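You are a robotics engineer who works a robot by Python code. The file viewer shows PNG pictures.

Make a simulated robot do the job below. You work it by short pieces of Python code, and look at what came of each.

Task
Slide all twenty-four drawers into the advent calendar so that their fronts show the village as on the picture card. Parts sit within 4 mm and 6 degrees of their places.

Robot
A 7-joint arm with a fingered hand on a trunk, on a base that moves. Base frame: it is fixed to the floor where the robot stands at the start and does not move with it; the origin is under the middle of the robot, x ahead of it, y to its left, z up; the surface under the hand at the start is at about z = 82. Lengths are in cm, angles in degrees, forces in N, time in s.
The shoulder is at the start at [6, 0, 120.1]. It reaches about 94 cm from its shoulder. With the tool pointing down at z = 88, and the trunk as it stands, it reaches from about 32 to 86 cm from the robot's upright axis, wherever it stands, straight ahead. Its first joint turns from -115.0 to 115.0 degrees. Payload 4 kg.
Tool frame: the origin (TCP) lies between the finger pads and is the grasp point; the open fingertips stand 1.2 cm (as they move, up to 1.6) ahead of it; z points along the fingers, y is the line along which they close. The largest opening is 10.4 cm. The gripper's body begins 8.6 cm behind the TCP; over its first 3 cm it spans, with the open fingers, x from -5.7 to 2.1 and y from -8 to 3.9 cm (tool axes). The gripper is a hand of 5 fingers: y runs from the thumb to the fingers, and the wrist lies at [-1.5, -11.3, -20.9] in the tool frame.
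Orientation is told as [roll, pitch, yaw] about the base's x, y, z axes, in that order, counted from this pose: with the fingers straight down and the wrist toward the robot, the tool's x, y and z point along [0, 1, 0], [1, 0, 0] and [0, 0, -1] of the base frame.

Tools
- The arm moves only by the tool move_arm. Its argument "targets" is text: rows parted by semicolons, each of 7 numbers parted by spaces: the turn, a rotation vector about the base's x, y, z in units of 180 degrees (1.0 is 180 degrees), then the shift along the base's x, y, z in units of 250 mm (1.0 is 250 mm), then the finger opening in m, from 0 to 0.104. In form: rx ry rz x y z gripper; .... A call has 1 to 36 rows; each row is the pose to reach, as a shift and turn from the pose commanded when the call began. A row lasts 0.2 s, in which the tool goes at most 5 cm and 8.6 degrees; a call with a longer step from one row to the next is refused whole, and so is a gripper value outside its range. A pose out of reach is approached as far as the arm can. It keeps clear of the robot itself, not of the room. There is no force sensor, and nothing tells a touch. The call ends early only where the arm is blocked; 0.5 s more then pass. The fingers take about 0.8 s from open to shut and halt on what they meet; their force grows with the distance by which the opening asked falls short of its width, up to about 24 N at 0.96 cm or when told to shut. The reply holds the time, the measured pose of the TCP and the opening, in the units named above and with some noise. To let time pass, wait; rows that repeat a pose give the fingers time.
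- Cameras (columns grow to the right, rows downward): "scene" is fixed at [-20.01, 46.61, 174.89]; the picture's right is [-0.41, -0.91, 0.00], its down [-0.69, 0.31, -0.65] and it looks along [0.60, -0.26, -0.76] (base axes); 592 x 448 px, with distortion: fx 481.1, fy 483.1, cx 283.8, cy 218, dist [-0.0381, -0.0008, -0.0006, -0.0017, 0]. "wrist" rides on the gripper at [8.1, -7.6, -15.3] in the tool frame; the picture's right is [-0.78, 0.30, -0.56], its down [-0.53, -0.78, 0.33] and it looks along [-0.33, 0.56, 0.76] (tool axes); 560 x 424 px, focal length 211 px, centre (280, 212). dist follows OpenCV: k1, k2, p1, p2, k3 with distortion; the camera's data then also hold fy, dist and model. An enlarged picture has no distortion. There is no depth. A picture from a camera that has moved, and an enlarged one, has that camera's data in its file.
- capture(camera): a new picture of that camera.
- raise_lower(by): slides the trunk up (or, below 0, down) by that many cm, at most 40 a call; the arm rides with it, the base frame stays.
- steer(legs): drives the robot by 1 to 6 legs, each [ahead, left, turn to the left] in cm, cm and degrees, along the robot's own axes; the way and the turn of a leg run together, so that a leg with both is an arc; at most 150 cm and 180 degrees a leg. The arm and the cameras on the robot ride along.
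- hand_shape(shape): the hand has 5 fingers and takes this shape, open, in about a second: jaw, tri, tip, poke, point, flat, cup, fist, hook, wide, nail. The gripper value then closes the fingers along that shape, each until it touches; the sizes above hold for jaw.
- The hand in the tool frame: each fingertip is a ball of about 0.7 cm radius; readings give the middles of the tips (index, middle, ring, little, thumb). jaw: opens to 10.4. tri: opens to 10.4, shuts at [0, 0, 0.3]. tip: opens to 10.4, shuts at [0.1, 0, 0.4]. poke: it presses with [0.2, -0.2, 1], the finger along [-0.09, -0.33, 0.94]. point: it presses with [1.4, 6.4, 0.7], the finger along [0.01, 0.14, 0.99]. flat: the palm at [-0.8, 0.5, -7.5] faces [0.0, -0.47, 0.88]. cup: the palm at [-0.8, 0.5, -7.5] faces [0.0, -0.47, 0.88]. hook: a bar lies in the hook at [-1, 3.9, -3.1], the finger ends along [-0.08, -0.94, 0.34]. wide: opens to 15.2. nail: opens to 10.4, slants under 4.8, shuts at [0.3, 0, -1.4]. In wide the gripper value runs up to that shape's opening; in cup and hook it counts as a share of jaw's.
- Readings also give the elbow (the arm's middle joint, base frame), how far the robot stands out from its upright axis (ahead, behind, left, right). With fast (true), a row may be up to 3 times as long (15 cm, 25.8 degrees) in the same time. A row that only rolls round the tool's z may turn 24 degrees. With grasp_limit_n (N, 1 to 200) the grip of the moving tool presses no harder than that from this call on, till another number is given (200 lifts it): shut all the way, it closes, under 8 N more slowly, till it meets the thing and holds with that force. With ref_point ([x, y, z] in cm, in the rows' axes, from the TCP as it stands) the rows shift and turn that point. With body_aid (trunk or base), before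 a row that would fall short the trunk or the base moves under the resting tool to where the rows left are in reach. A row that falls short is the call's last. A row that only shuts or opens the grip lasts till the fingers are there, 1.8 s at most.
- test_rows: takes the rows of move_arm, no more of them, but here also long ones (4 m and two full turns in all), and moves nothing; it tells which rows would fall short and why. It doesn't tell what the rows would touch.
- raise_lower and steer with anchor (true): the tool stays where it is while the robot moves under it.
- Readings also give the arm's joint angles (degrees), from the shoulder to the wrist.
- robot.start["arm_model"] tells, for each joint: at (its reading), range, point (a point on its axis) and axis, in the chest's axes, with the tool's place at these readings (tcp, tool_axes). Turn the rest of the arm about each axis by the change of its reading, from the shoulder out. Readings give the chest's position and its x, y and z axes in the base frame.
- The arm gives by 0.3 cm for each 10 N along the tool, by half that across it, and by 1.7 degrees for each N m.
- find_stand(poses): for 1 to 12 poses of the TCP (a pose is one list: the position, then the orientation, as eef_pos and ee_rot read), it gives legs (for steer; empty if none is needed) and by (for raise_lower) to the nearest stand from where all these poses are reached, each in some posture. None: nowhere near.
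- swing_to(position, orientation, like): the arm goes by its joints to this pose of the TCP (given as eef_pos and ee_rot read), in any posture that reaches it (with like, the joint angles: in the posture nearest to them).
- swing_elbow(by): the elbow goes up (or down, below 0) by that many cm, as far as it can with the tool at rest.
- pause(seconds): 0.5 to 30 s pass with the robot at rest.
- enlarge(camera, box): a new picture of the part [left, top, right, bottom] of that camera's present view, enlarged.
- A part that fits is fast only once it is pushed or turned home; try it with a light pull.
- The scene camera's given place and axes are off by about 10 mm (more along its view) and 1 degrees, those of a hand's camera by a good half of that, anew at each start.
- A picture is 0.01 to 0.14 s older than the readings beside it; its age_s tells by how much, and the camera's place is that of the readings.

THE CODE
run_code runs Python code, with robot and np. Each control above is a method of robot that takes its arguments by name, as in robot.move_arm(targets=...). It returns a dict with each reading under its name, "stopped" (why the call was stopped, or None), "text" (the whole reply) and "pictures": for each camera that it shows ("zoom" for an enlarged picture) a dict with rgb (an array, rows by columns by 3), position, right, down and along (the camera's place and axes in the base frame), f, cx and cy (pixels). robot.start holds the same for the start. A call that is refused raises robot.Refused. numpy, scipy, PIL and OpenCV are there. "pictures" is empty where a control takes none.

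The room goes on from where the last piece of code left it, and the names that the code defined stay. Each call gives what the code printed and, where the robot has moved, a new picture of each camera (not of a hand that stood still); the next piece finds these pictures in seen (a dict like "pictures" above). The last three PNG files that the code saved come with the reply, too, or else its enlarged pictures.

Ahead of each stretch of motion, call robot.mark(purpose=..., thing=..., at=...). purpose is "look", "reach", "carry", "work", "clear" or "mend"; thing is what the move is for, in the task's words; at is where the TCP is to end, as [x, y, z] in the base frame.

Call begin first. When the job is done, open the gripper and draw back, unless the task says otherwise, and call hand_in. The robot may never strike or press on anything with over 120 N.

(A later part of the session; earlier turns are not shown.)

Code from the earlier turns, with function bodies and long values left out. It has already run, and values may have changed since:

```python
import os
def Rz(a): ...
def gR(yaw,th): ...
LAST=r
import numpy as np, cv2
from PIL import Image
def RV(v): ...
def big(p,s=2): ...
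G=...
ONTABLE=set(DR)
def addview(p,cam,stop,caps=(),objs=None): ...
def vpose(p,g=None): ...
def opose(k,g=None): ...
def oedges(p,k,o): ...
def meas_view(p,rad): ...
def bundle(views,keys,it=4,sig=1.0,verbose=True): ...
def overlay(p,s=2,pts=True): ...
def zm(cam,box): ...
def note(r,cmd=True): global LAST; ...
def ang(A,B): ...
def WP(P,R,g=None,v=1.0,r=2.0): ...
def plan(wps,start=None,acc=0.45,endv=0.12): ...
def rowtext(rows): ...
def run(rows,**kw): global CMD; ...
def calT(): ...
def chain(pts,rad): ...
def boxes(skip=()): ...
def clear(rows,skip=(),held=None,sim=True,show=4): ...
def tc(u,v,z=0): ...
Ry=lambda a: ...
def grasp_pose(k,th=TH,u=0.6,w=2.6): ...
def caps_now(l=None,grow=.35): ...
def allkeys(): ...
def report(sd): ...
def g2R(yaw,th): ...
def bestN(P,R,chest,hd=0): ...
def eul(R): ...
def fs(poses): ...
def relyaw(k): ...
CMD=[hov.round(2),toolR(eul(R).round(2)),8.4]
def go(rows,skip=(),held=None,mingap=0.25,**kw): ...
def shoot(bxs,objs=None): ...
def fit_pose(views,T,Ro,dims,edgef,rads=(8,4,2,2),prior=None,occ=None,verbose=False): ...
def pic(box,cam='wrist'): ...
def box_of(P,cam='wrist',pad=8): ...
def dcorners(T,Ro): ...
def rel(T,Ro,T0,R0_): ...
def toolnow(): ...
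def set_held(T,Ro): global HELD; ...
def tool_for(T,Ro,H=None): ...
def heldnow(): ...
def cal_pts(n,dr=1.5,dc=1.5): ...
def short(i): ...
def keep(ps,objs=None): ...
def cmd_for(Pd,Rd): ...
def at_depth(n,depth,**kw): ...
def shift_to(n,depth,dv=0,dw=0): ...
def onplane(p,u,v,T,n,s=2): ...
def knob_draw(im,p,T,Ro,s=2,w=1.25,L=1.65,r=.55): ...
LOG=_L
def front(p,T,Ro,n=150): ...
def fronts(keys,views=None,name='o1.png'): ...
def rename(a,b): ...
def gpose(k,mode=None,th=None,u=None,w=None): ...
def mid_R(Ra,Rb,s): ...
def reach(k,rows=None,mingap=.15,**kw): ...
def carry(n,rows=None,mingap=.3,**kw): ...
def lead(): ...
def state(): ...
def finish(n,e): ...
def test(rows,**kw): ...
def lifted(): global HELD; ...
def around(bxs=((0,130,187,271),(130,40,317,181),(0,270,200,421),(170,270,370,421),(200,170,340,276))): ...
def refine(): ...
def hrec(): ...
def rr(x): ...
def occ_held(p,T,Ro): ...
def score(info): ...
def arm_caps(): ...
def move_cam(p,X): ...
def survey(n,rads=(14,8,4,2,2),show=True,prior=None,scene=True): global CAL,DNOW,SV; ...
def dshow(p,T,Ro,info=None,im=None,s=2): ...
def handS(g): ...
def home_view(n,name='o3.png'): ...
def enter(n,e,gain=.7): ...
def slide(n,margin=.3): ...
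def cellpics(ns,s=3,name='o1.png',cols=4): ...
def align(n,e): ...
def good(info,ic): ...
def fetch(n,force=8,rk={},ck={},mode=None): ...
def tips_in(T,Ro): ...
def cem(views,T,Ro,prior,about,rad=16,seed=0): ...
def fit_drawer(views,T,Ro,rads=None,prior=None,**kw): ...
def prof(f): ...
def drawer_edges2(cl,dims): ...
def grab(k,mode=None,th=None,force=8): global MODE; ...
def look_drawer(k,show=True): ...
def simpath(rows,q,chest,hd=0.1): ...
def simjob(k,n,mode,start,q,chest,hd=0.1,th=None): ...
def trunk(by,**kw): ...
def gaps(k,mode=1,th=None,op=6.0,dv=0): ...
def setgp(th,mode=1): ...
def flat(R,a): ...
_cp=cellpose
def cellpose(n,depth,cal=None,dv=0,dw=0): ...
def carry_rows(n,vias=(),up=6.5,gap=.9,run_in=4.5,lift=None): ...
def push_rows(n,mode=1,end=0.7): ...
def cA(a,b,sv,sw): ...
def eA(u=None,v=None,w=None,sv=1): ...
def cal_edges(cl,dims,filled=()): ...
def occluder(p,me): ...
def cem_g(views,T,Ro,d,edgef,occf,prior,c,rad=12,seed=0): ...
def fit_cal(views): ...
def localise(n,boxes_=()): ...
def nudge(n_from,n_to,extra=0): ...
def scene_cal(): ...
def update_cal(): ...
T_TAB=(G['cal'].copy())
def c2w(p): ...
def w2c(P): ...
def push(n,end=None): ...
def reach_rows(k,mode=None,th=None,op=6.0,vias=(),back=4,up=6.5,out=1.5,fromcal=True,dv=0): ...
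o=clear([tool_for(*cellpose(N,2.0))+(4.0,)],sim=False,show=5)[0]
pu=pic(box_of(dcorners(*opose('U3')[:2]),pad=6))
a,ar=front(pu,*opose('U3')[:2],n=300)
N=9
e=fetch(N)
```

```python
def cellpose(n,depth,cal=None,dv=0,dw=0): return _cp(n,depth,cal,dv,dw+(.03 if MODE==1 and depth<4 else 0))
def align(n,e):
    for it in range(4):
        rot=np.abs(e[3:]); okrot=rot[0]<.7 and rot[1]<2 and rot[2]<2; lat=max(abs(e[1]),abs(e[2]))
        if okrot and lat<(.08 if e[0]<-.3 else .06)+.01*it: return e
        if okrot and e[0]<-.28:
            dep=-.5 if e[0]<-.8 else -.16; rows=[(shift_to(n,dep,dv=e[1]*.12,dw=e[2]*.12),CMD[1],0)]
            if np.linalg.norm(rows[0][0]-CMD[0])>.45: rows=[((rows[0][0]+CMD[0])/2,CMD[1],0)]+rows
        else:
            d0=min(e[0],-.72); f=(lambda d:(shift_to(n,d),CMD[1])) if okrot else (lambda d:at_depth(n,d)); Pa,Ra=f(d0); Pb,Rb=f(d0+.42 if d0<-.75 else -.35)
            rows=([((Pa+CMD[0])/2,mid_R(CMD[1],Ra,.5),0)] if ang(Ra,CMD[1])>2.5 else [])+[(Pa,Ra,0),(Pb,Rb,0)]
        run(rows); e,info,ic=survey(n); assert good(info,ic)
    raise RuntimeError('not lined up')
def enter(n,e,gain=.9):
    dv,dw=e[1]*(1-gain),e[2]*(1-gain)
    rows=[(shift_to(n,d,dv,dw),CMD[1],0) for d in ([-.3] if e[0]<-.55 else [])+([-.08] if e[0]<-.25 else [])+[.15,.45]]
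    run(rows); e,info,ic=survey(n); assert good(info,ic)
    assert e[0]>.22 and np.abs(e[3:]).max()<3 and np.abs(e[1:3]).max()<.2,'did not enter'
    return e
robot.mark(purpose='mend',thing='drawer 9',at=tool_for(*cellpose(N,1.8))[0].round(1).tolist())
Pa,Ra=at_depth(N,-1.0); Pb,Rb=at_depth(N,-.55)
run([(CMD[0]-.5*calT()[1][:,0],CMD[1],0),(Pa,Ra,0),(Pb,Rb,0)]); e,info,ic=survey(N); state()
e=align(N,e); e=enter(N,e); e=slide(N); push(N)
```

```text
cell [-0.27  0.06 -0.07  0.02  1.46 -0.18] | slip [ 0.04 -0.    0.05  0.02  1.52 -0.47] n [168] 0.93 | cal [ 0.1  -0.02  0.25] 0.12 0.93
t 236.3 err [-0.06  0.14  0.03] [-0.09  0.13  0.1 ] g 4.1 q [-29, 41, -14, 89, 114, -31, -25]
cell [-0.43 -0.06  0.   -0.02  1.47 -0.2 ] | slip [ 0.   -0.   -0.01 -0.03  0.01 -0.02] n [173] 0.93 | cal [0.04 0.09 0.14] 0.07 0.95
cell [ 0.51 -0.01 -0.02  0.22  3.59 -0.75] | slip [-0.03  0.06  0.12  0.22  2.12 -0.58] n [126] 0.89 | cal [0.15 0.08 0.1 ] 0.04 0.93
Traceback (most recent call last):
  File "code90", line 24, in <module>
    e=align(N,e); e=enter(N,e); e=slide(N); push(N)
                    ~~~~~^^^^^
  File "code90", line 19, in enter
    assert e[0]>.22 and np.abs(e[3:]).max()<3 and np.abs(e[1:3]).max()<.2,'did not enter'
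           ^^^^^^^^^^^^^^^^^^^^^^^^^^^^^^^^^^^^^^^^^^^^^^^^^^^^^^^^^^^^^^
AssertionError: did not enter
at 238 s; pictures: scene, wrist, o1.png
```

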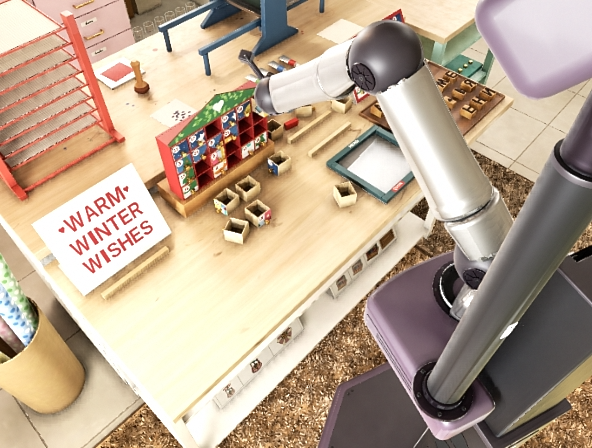

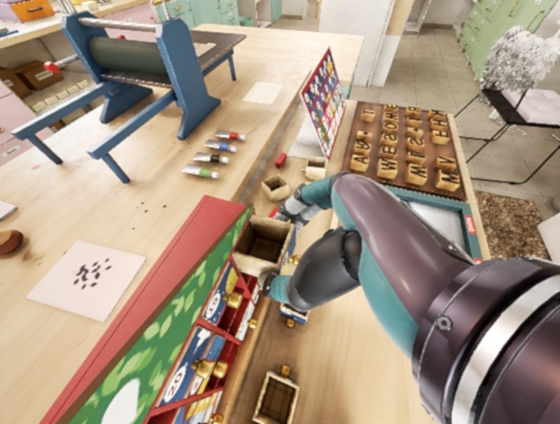

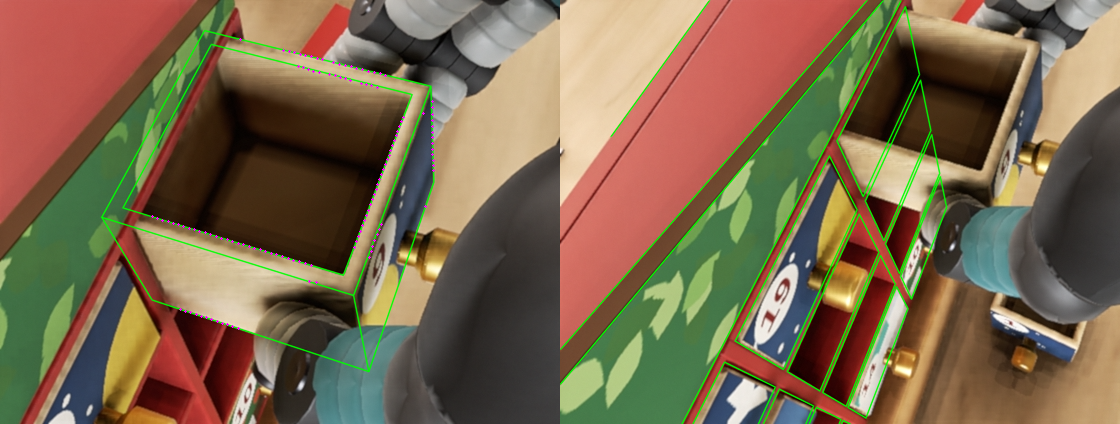

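```python
def slide(n,margin=.3):
    d=G['dd']; dep=min(d[1]-lead()-.72-margin,2.3); gp=np.array([1.5,0,d[2]/2]); Tt,Rt=cellpose(n,dep,dw=-.02)
    if ang(DNOW[1],Rt)>2: P,R=at_depth(n,dep,dw=-.02)
    else: P,R=CMD[0]+(Tt+Rt@gp)-(DNOW[0]+DNOW[1]@gp),CMD[1]
    run(plan([WP(P,R,0,v=.16)],endv=.07))
    e,info,ic=survey(n,prior=(.3,.1,.1,.7,2,2)); assert e[0]>dep-.4 and np.abs(e[3:]).max()<4,'did not slide in'
    return e
robot.mark(purpose='carry',thing='drawer 9',at=tool_for(*cellpose(N,1.8))[0].round(1).tolist())
e=slide(N); push(N); update_cal(); print([(op,dv,th,gaps(15,th=th,op=op,dv=dv)) for op,dv,th in ((5.7,-.2,42),(5.7,-.3,36))])
```

```text
cell [ 1.93  0.02  0.01  0.05 -0.1   0.  ] | slip [ 0.    0.    0.   -0.    0.04  0.1 ] n [90] 0.89 | cal [ 0.06 -0.18  0.06] 0.11 0.92
9 rows; gaps [('cal', -0.1, 8, [1, 3, 0]), ('knob04', 0.3, 8, [0, -3, 0]), ('gable2', 0.6, 8, [1, 4, -1]), ('gable', 1.6, 8, [0, -3, -1])] margin 54 err 0.0 [-26, 44, -4, 85, 105, -36, -17]
home: cal [0.13 0.11 0.15] 0.9 tips [[-0.91, -0.02, 2.51], [-2.32, -0.04, 1.3], [-1.8, 6.71, 1.9]]
t 242.5 err [-0.12 -0.04  0.15] [-0.07  0.21 -0.22] g 5.22 q [-34, 44, -15, 87, 111, -31, -18]
calendar shift seen by the scene camera [ 0.05 -0.04 -0.    0.   -0.01  0.24] n 1275 inl 0.96 med 0.26 sd [0.01, 0.01, 0.0, 0.01, 0.01, 0.03]
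[(5.7, -0.2, 42, [(2, 0.1, [0, -4, -1])]), (5.7, -0.3, 36, [(2, 0.2, [0, -4, -1])])]
at 242 s; pictures: scene, wrist, o1.png, o3.png
```

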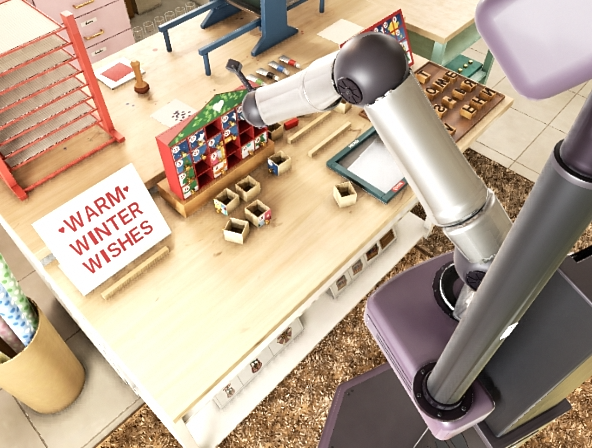

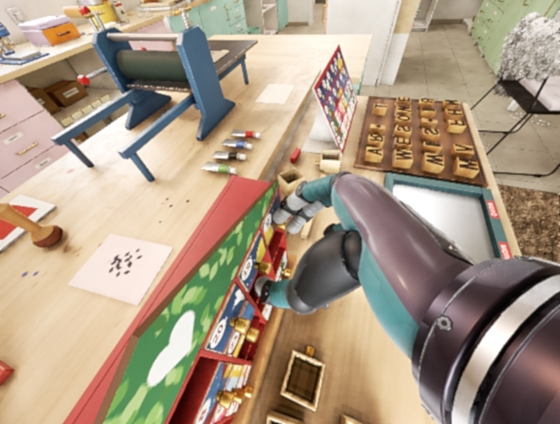

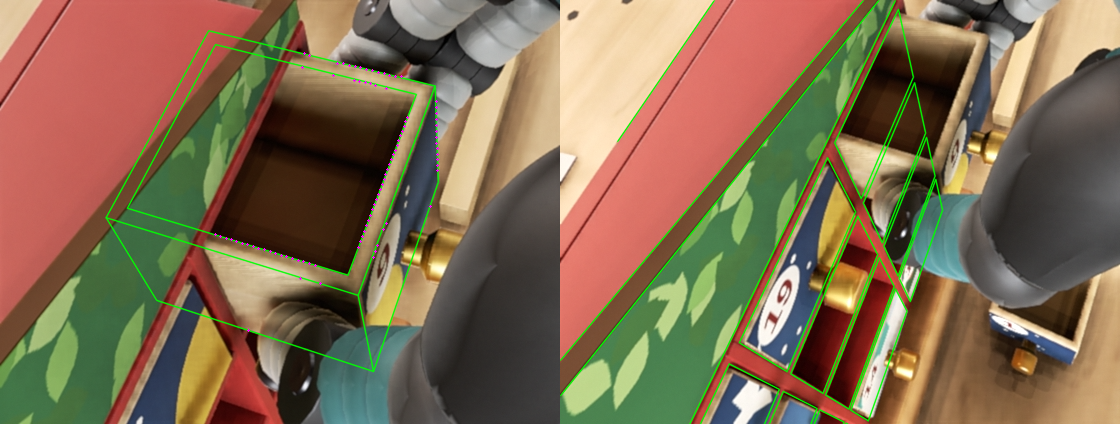

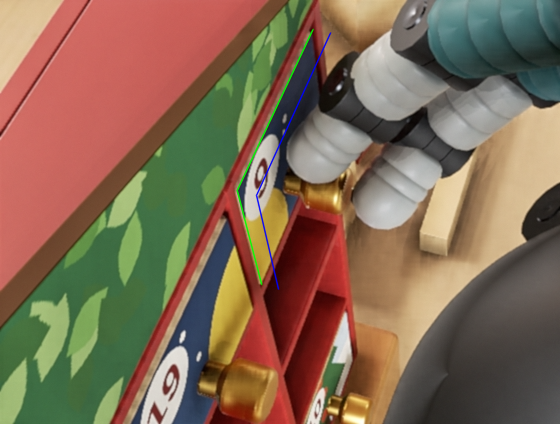

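```python
def fbpose(k,case,th=30,T=None,Ro=None,v=.6,w=2.9):
    """grasp across front and back; case T: thumb on the front, F: fingers on the front"""
    if T is None: T,Ro,_=opose(k)
    yaw=np.degrees(np.arctan2(Ro[1,0],Ro[0,0])); s=1 if case=='T' else -1
    return T+Ro@[G['dd'][1]/2,-s*v,w],gR(yaw+90*s,th),Rz(yaw+90*s)
def fb_reach_rows(k,case,th=30,op=6.3,vias=(),up=7,dv=0,out=1.2):
    P,R,Rh=fbpose(k,case,th); P=P+Rh@[0,dv,0]; U=calT()[1][:,0]; z=max(CMD[0][2]+.5,G['zt'][0]+9.5)
    return plan([WP(np.r_[(CMD[0]-4*U)[:2],z],CMD[1],CMD[2],r=2)]+list(vias)+[WP(P+Rh@[-out,0,up],R,op,r=2.5),WP(P,R,op,v=.4)])
def place_pose(uv,head):
    Ro=Rz(T_TAB[3]+head); return c2w([uv[0],uv[1],.03])-Ro@[G['dd'][1]/2,0,0],Ro
def turn_rows(uv,head,H=None,start=None,up=5,fl=10,lift=None,vias=None):
    st=start or CMD; Pe,Re=tool_for(*place_pose(uv,head),H); Pa=st[0]+([0,0,up] if lift is None else lift); Pb=Pe+[0,0,3.0]
    Pm=(Pa+Pb)/2; Pm[2]=max(Pa[2],Pb[2])
    mid=[WP(Pm,flat(mid_R(st[1],Re,.5),fl),0,r=10)] if vias is None else list(vias)
    return plan([WP(Pa,mid_R(st[1],Re,.04),0,v=.7,r=2.5)]+mid+[WP(Pb,Re,0,r=2),WP(Pe,Re,0,v=.3)],start=st,endv=.06)
N=2; r1=fb_reach_rows(N,'T',34); test(r1); Q=simpath(r1,np.array(LAST['joint angles']),LAST['chest position'])[0]
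P,R,_=fbpose(N,'T',34); T,Ro,_=opose(N); H=((T-P)@R,R.T@Ro); r2=turn_rows((-23,13),-20,H,(P,R,0))
clear(r2,skip=(N,),held=H,sim=Q[-1]); print(simpath(r2,Q[-1],LAST['chest position'])[0][::3].round())
print(robot.test_rows(targets=rowtext(r1[1::2]+r2[1::2]))['text'].split('\nfing')[0])
```

```text
14 rows; gaps [('k2', 0.2, 13, [0, -4, 0]), ('knob05', 0.6, 0, [1, 3, 0]), (2, 0.7, 13, [0, -4, 0]), ('table', 1.3, 13, [-1, 4, 0])] margin 11 err 0.0 [-37, 81, 26, 45, 130, -103, 25]
    every row is in reach
21 rows; gaps [('table', 0.0, 20, [-3, -2, 2]), (15, 2.2, 0, [1, 2, 4]), (12, 3.7, 0, [1, -2, 4]), ('k15', 4.0, 0, [1, 2, 4])] margin 13 err 0.0 [-17, 52, 13, 125, -4, -43, 35]
[[ -37.   78.   23.   48.  132. -102.   23.]
 [ -38.   67.   24.   68.  121.  -93.   19.]
 [ -40.   60.   22.   88.  107.  -81.   19.]
 [ -41.   54.   18.  105.   89.  -70.   21.]
 [ -39.   49.   14.  119.   64.  -57.   26.]
 [ -29.   46.   12.  126.   30.  -47.   32.]
 [ -16.   47.   14.  127.   -3.  -40.   35.]]
every row is in reach
at 242 s; pictures: scene, wrist
```

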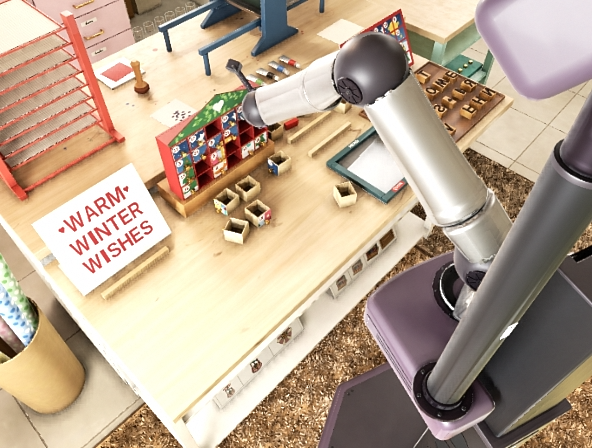

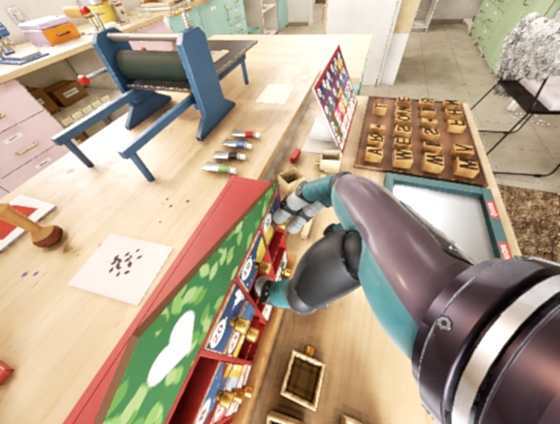

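```python
def fb_grab(k,case,th=30,force=6):
    global MODE
    MODE=1; T,Ro,info=look_drawer(k); assert info['inl']>.6 and info['n']>40
    Pd,Rd,Rh=fbpose(k,case,th,T,Ro); Pt,Rt=toolnow(); e=(Pd-Pt)@Rh; print('grasp offset',e); assert np.abs(e).max()<.7
    e[1]=0 if abs(e[1])<.2 else e[1]; e*=(np.linalg.norm(e)>.15); P=CMD[0]+Rh@e; H0=((T-Pt-Rh@e*.8)@Rt,Rt.T@Ro)
    run([(P,CMD[1],min(CMD[2],5.7)),(P,CMD[1],0.0)],grasp_limit_n=force); ONTABLE.discard(k)
    p=pic(box_of(dcorners(T,Ro),pad=12)); Pt,Rt=toolnow(); T,Ro=Pt+Rt@H0[0],Rt@H0[1]
    T1,Ro1,info=fit_drawer([p],T,Ro,prior=(.2,.15,.1,.8,.8,2.5)); set_held(T1,Ro1)
    l=LOG[-1]; print('closed',l['g'],rel(T1,Ro1,T,Ro),info['n'],info['inl'],'tips',tips_in(T1,Ro1).round(2).tolist())
    Image.fromarray(dshow(p,T1,Ro1,info,s=1)).save('o2.png'); assert 3.9<l['g']<5.1
def set_down(k,rows,op=6.3):
    robot.mark(purpose='carry',thing='drawer %s'%k,at=rows[-1][0].round(1).tolist())
    o=clear(rows,held=HELD)[0]; assert min(v[0] for n,v in o if n!='table')>.3 and min(v[0] for n,v in o)>-.12
    t=robot.test_rows(targets=rowtext(rows if len(rows)<=36 else rows[1::2]))['text']; assert t.startswith('every row'),t
    run(rows+[(rows[-1][0],rows[-1][1],op)]); state()
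    T,Ro=tool_for_inv(); p=pic(box_of(dcorners(T,Ro),pad=14)); yaw=np.degrees(np.arctan2(Ro[1,0],Ro[0,0])); T0=np.r_[T[:2],G['zt'][0]]
    T1,Ro1,info=fit_drawer([p],T0,Rz(yaw),prior=(.3,.3,.12,.3,.3,3)); print('set down',rel(T1,Ro1,T0,Rz(yaw)),info['n'],info['inl']); assert info['inl']>.65
    G[('d',k)]=np.array([T1[0],T1[1],np.degrees(np.arctan2(Ro1[1,0],Ro1[0,0]))]); ONTABLE.add(k); Image.fromarray(dshow(p,T1,Ro1,info,s=1)).save('o1.png')
def tool_for_inv():
    l=LOG[-1]; return l['P']+l['R']@HELD[0],l['R']@HELD[1]
def regrip_rows(k,op=6.0,up=4.6,fl=6):
    P,R,Ro=gpose(k,1); Pa=CMD[0]+[0,0,up]; Pb=P+Ro@[-.8,0,up+.3]
    return plan([WP(Pa,CMD[1],CMD[2],v=.6,r=1.5),WP((Pa+Pb)/2+[0,0,.8],flat(mid_R(CMD[1],R,.5),fl),op,r=10),WP(Pb,R,op,r=1.5),WP(P,R,op,v=.42)])
robot.mark(purpose='reach',thing='drawer 2',at=r1[-1][0].round(1).tolist()); go(r1,mingap=.1); state(); fb_grab(N,'T',34)
set_down(N,turn_rows((-23,13),-20)); print(relyaw(N)); test(regrip_rows(N))
```

```text
14 rows; gaps [('k2', 0.2, 13, [0, -4, 0]), ('knob05', 0.6, 0, [1, 3, 0]), (2, 0.7, 13, [0, -4, 0]), ('table', 1.3, 13, [-1, 4, 0])] margin 11 err 0.0 [-37, 81, 26, 45, 130, -103, 25]
t 245.7 err [0.05 0.02 0.08] [ 0.09  0.04 -0.24] g 6.11 q [-45, 78, 5, 46, 148, -98, 19]
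drawer 2 against model [-0.09 -0.08 -0.11  0.11 -0.08 -0.21] 141 0.84
grasp offset [ 0.01 -0.03 -0.05]
closed 4.28 [-0.13  0.01  0.04 -0.02 -0.13  0.32] 113 0.81 tips [[5.32, 0.33, 3.09], [5.45, -1.14, 2.01], [-0.47, -0.53, 2.66]]
21 rows; gaps [('table', 0.0, 20, [-3, 0, 2]), (15, 2.2, 0, [1, 2, 4]), (12, 3.6, 0, [1, -3, 4]), ('k15', 4.0, 0, [1, 2, 4])] margin 16 err 0.0 [-19, 51, 11, 125, -4, -43, 37]
t 253.4 err [-0.13  0.    0.23] [0.02 0.11 0.15] g 6.36 q [-28, 50, 0, 125, -10, -44, 49]
set down [ 0.04  0.07  0.03  0.02  0.18 -0.56] 123 0.92
-20.60866068057311
16 rows; gaps [('table', 0.6, 15, [-1, 4, 0]), (2, 0.7, 0, [0, -4, 0]), ('k2', 1.8, 15, [-3, 1, -4]), (15, 3.5, 0, [-1, 5, -3])] margin 22 err 0.0 [-52, 62, 12, 96, 113, -71, 36]
    every row is in reach
at 253 s; pictures: scene, wrist, o2.png, o1.png
```

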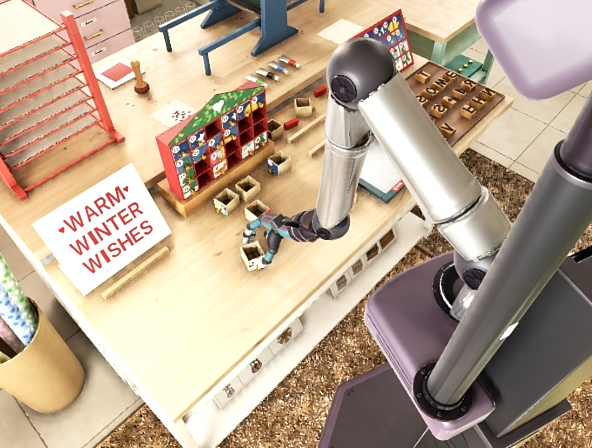

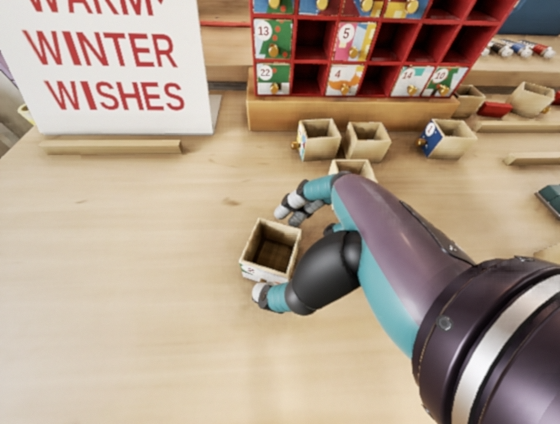

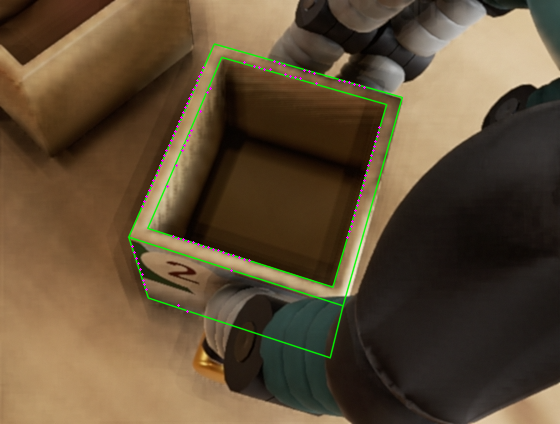

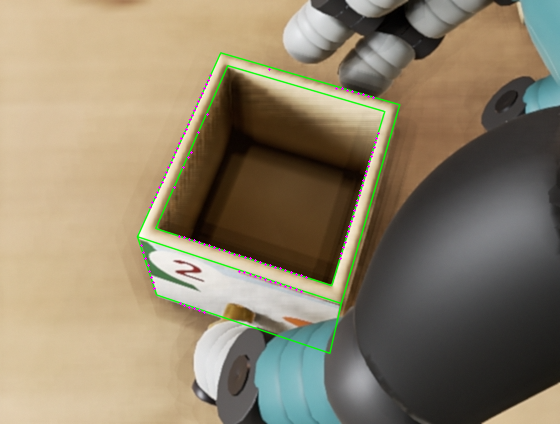

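```python
update_cal(); cellpics([11,17,20,19,9,3,24,8,21,13,5,22,4,14,10],s=2,cols=5,name='all.png')
def refetch(n,ck={}):
    reach(n,rows=regrip_rows(n)); state(); grab(n,mode=1); lifted(); e,info,ic=carry(n,**ck); state(); assert good(info,ic); return e
e=refetch(N,dict(up=7.5)); finish(N,e); os.utime('all.png')
```

```text
calendar shift seen by the scene camera [-0.   -0.   -0.    0.   -0.01 -0.02] n 1683 inl 0.96 med 0.24 sd [0.01, 0.0, 0.0, 0.01, 0.01, 0.02]
16 rows; gaps [('table', 0.6, 15, [-1, 4, 0]), (2, 0.7, 0, [0, -4, 0]), ('k2', 1.8, 15, [-3, 1, -4]), (15, 3.5, 0, [-1, 5, -3])] margin 22 err 0.0 [-52, 62, 12, 96, 113, -71, 36]
t 257.1 err [-0.06  0.07  0.11] [-0.06  0.13 -0.04] g 6.14 q [-58, 61, 6, 97, 118, -67, 35]
drawer 2 against model [-0.03  0.04  0.02 -0.03  0.46 -0.23] 198 0.96
grasp offset [ 0.14 -0.03 -0.1 ]
closed 3.9 [-0.01  0.07  0.11 -0.15 -0.45 -0.92] 178 0.98 tips [[1.9, -2.78, 2.52], [0.56, -2.88, 1.28], [1.04, 2.71, 1.89]]
9 rows; gaps [('plinth', 0.5, 8, [1, 2, 4]), ('cal', 0.9, 8, [4, 2, 1]), ('table', 1.6, 0, [1, -2, 4]), (12, 1.7, 7, [-2, 2, 1])] margin 44 err 0.0 [-37, 60, 7, 83, 94, -52, 9]
cell [-1.1   0.04  0.03 -0.18 -0.31 -0.06] | slip [ 0.01  0.03  0.05 -0.02 -0.09 -0.12] n [179] 0.89 | cal [0.02 0.09 0.08] 0.04 0.91
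t 261.0 err [-0.14  0.07  0.23] [-0.1  -0.14 -0.03] g 3.9 q [-42, 58, 0, 85, 97, -49, 10]
cell [ 0.54 -0.01  0.04  0.1   0.09 -0.14] | slip [-0.02  0.02  0.03  0.21  0.44 -0.03] n [134] 0.87 | cal [0.02 0.16 0.03] 0.05 0.93
cell [ 1.83 -0.05 -0.05  0.03 -0.25 -0.06] | slip [ 0.02 -0.01 -0.03 -0.07 -0.39  0.06] n [105] 0.88 | cal [-0.02  0.06  0.08] 0.07 0.87
9 rows; gaps [('cal', -0.1, 8, [1, 3, 0]), ('knob22', 0.3, 0, [1, 4, -2]), ('knob32', 0.5, 0, [1, 3, 0]), ('knob30', 0.5, 8, [0, -3, 0])] margin 59 err 0.0 [-39, 64, 9, 72, 98, -56, 2]
home: cal [ 0.01  0.08 -0.05] 0.92 tips [[-1.06, -0.06, 2.42], [-2.37, -0.05, 1.16], [-1.84, 6.74, 1.83]]
t 265.9 err [-0.32 -0.13 -0.07] [-0.4  -0.04 -0.23] g 5.29 q [-43, 63, 3, 75, 102, -53, 3]
at 266 s; pictures: scene, wrist, o1.png, all.png, o3.png
```

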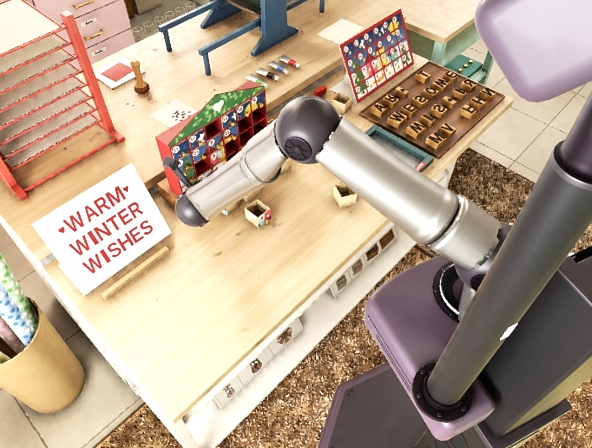

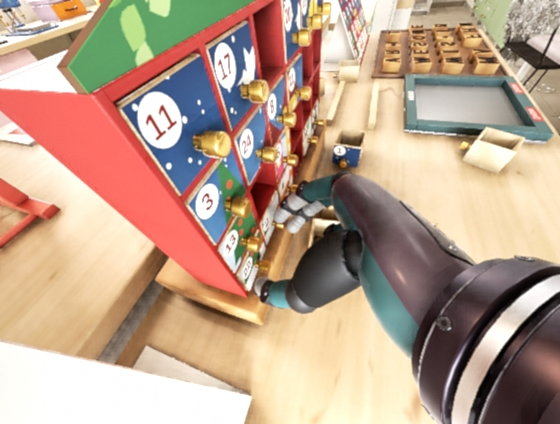

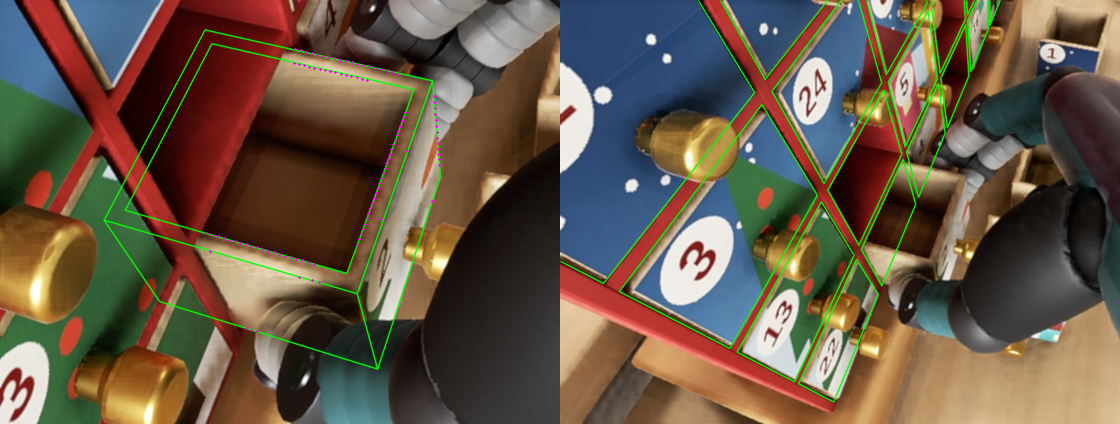

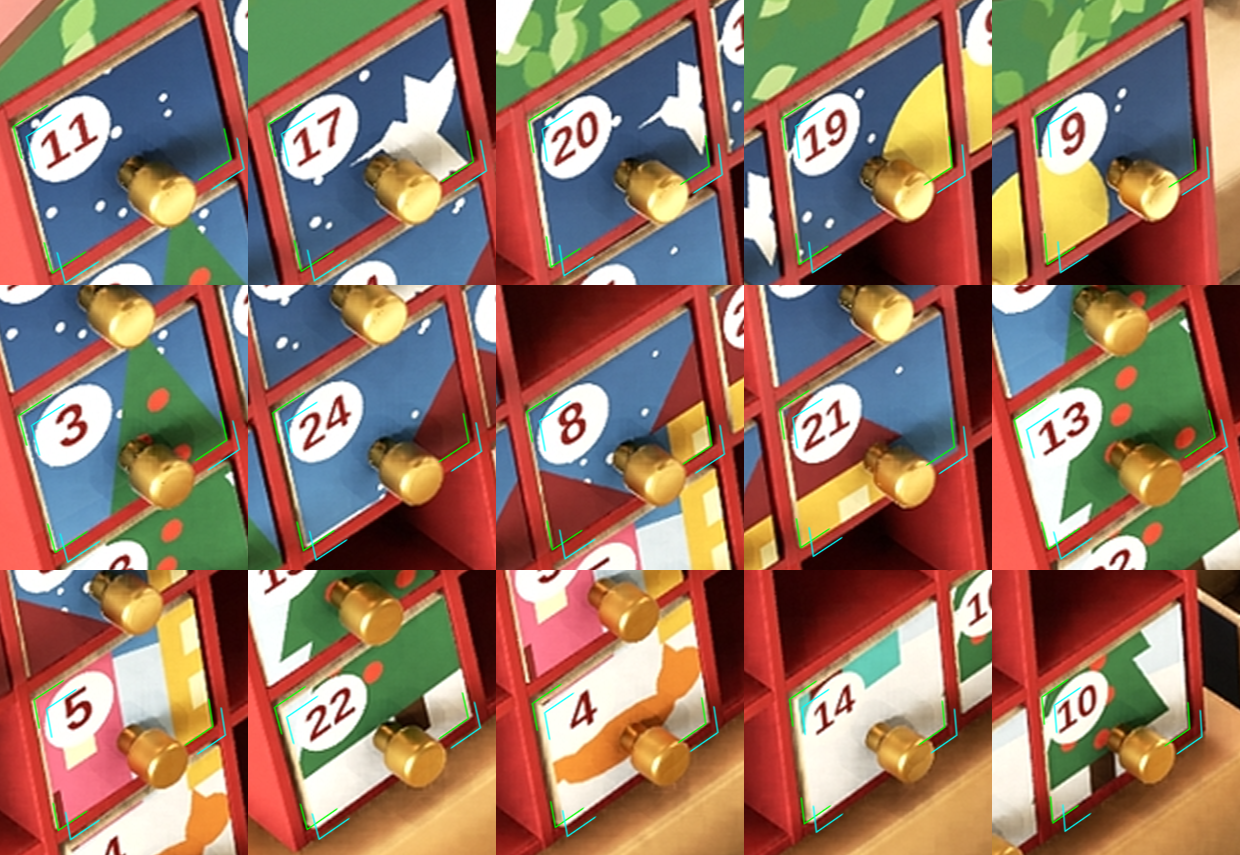

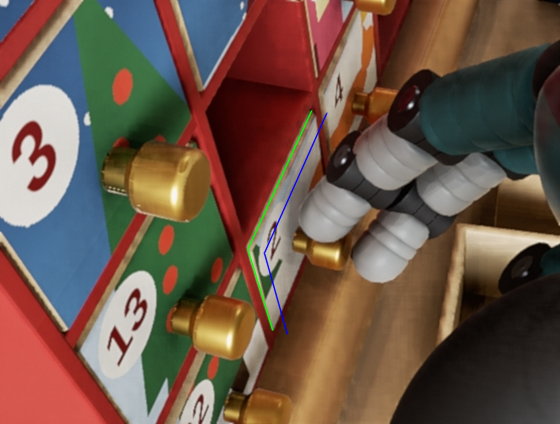

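```python
N=15; e=fetch(N); finish(N,e)
```

```text
9 rows; gaps [('table', 0.6, 8, [-1, 4, 0]), (15, 0.8, 7, [0, -4, 0]), ('knob31', 0.8, 0, [1, 3, 0]), ('cal', 1.2, 0, [1, 3, 0])] margin 43 err 0.0 [-42, 58, 0, 105, 82, -50, 35]
t 268.5 err [-0.21 -0.04  0.17] [-0.3   0.    0.37] g 5.9 q [-46, 58, -4, 106, 83, -47, 38]
drawer 15 against model [-0.01  0.04  0.01 -0.02  0.5  -0.05] 207 0.86
grasp offset [ 0.23  0.01 -0.04]
closed 3.96 [-0.09  0.01 -0.    0.17 -0.01 -0.76] 183 0.93 tips [[1.84, -2.68, 2.52], [0.55, -2.78, 1.47], [1.06, 2.75, 2.05]]
7 rows; gaps [('cal', 0.9, 6, [1, -2, 4]), ('knob11', 1.1, 6, [4, 0, 2]), ('table', 1.5, 0, [1, 2, 4]), ('knob22', 2.2, 6, [1, 3, 0])] margin 45 err 0.0 [-39, 54, 4, 85, 99, -52, 4]
cell [-1.    0.09  0.1  -0.21 -0.63  0.61] | slip [ 0.01 -0.01 -0.02 -0.08 -0.55  0.65] n [158] 0.96 | cal [ 0.12  0.05 -0.08] 0.08 0.91
t 272.6 err [-0.02  0.05  0.13] [-0.05 -0.05 -0.16] g 3.91 q [-42, 53, 0, 86, 101, -50, 5]
cell [-0.53 -0.03 -0.11 -0.25 -0.64  0.49] | slip [-0.    0.   -0.    0.01  0.01 -0.02] n [152] 0.93 | cal [-0.06  0.01 -0.02] 0.07 0.92
cell [-0.15 -0.05  0.04 -0.22 -0.67  0.53] | slip [ 0.   -0.   -0.    0.01 -0.03  0.05] n [152] 0.94 | cal [0.07 0.01 0.09] 0.06 0.89
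cell [ 0.39  0.03  0.05 -0.07  0.2   0.49] | slip [-0.03  0.02  0.03  0.16  0.83 -0.02] n [121] 0.92 | cal [-0.08  0.03  0.08] 0.1 0.89
cell [ 1.96  0.01  0.02 -0.01 -0.64  0.55] | slip [ 0.03  0.   -0.01  0.   -0.83  0.05] n [80] 0.98 | cal [ 0.03  0.11 -0.09] 0.06 0.88
9 rows; gaps [('cal', -0.1, 8, [1, 3, 0]), ('knob12', 0.1, 0, [1, 4, -2]), ('knob11', 0.2, 8, [1, 4, -2]), ('knob22', 0.4, 0, [-1, 4, 0])] margin 57 err 0.0 [-38, 60, 10, 74, 99, -58, -1]
home: cal [ 0.16 -0.    0.11] 0.91 tips [[-1.08, -0.22, 2.36], [-2.29, -0.16, 1.19], [-1.8, 6.66, 1.79]]
t 278.7 err [-0.2  -0.11  0.11] [-0.46  0.04 -0.56] g 5.29 q [-43, 58, 2, 76, 105, -54, -1]
at 279 s; pictures: scene, wrist, o2.png, o1.png, o3.png
```

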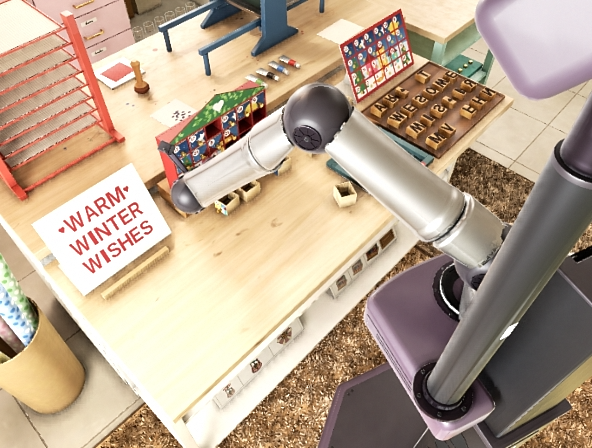

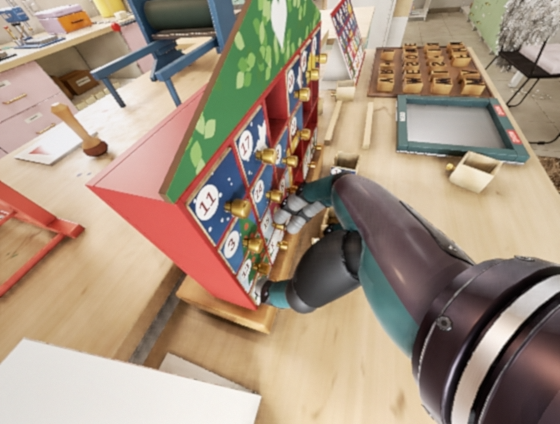

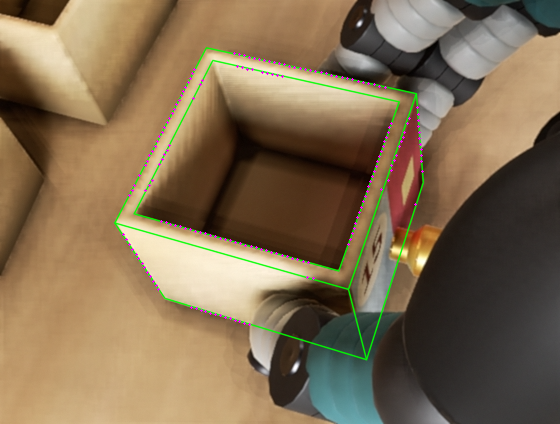

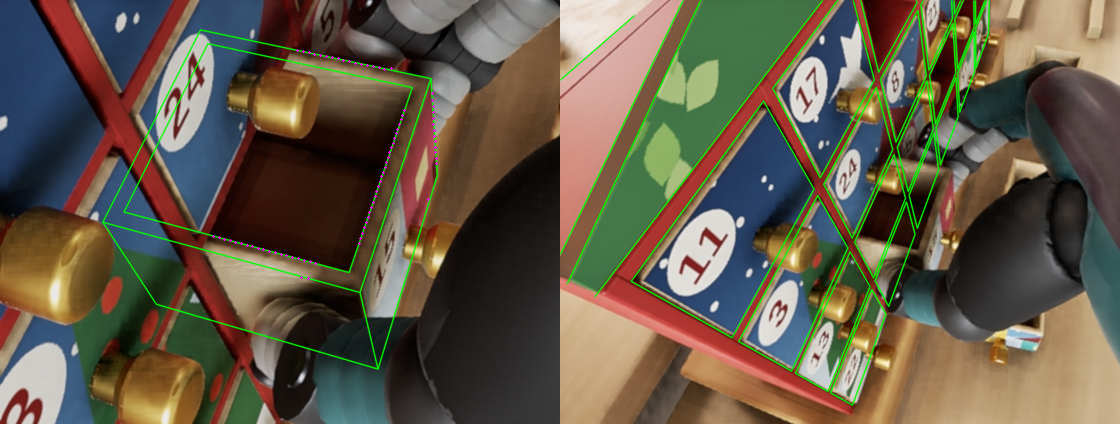

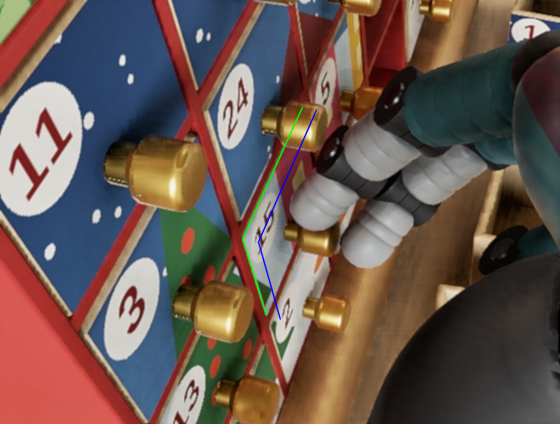

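```python
update_cal()
def fbgaps(k,case,th,op,dv=0,skip=()):
    P_,R_,Rh=fbpose(k,case,th); P_=P_+Rh@[0,dv,0]; o=clear([(P_,R_,op),(P_+Rh@[-.3,0,1.5],R_,op),(P_+Rh@[-1.2,0,7],R_,op)],skip=skip,sim=False,show=0)[0]
    return [(n,round(float(v[0]),2),v[2]) for n,v in o if v[0]<1.0 and n!='table']
print(1,fbgaps(1,'T',34,6.3))
for th in (30,36):
    for op,dv in ((6.3,0),(5.8,-.2),(6.0,-.3),(5.6,-.1)): print(18,th,op,dv,fbgaps(18,'F',th,op,dv,skip=(1,)))
print(12,fbgaps(12,'T',34,6.3,skip=(1,18)),fbgaps(12,'T',34,5.6,.1,skip=(1,)))
print(16,fbgaps(16,'F',30,6.3))
a,b=opose(12),opose(18); print([w2c(c)[:2].round(2).tolist() for c in dcorners(*a[:2])[4::2]],[w2c(c)[:2].round(2).tolist() for c in dcorners(*b[:2])[4::2]])
```

```text
calendar shift seen by the scene camera [-0.01  0.   -0.    0.   -0.   -0.01] n 616 inl 0.99 med 0.24 sd [0.01, 0.01, 0.0, 0.01, 0.01, 0.03]
1 [('k1', 0.16, [0, -4, 0]), (1, 0.71, [0, -4, 0])]
18 30 6.3 0 [(12, -0.67, [0, -4, -1]), ('k18', 0.01, [-1, 4, 0]), (18, 0.71, [0, -4, 0])]
18 30 5.8 -0.2 [(12, -0.27, [0, -4, -1]), ('k18', 0.01, [-1, 4, 0]), (18, 0.26, [0, -4, 0])]
18 30 6.0 -0.3 [(12, -0.25, [0, -4, -1]), ('k18', 0.04, [-1, 4, 0]), (18, 0.26, [0, -4, 0])]
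18 30 5.6 -0.1 [(12, -0.29, [0, -4, -1]), ('k18', 0.01, [-1, 4, 0]), (18, 0.26, [0, -4, 0])]
18 36 6.3 0 [(12, -0.68, [0, -4, -1]), ('k18', -0.09, [-1, 4, 0]), (18, 0.71, [0, -4, 0])]
18 36 5.8 -0.2 [(12, -0.31, [0, -4, -1]), ('k18', -0.09, [-1, 4, 0]), (18, 0.26, [0, -4, 0])]
18 36 6.0 -0.3 [(12, -0.3, [0, -4, -1]), ('k18', -0.06, [-1, 4, 0]), (18, 0.26, [0, -4, 0])]
18 36 5.6 -0.1 [(12, -0.33, [0, -4, -1]), ('k18', -0.09, [-1, 4, 0]), (18, 0.26, [0, -4, 0])]
12 [('k12', 0.16, [0, -4, 0]), (12, 0.71, [0, -4, 0])] [(18, -1.12, [-1, 5, -1]), ('k12', 0.15, [0, -4, 0]), (12, 0.29, [-1, 3, 0])]
16 [('k16', 0.01, [-1, 4, 0]), (16, 0.71, [0, -4, 0])]
[[-7.72, 3.47], [-3.38, 3.84]] [[-4.17, 1.58], [-8.53, 1.65]]
at 279 s; pictures: 838_zoom.png, 839_zoom.png, 840_zoom.png
```

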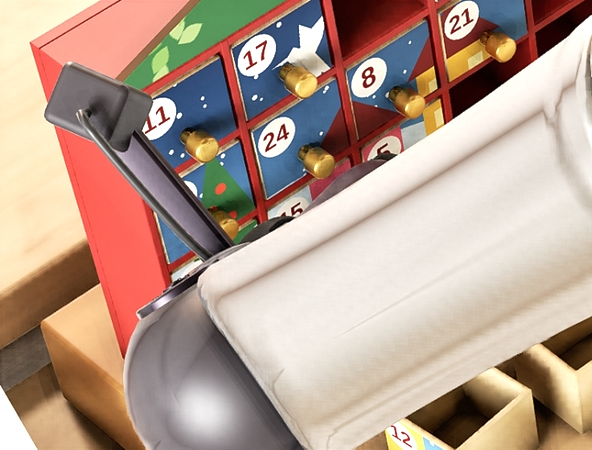

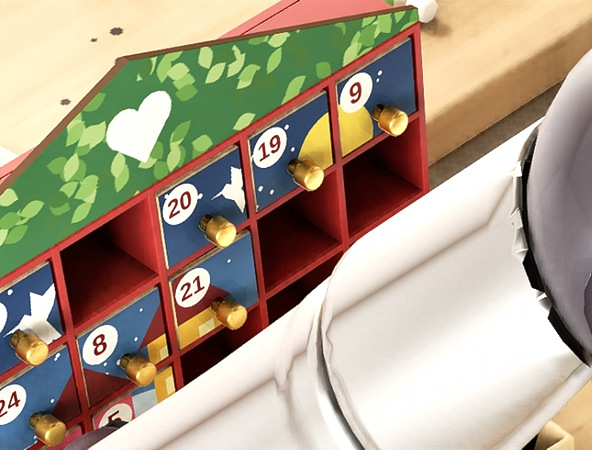

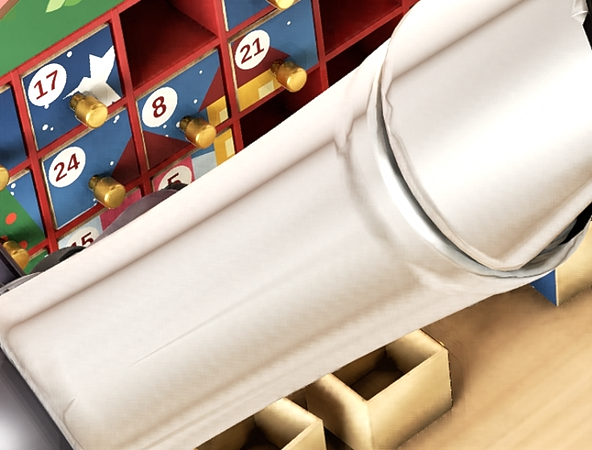

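```python
import inspect
print(state())
for k in ONTABLE: print(k, G[('d',k)] if ('d',k) in G else None)
r=robot.capture(camera='scene')
from PIL import Image
Image.fromarray(r['pictures']['scene']['rgb']).resize((1184,896),Image.LANCZOS).save('s.png')
```

```text
t 278.7 err [-0.2  -0.11  0.11] [-0.46  0.04 -0.56] g 5.29 q [-43, 58, 2, 76, 105, -54, -1]
None
1 [ 68.28  12.25 -73.84]
6 [87.49 -8.81 72.23]
12 [ 60.62  30.05 -63.54]
16 [ 53.39  -0.92 174.15]
18 [ 64.44  19.13 110.6 ]
U5 [  86.93  -17.04 -149.23]
U4 [ 81.47   8.64 -69.61]
at 279 s; pictures: s.png
```

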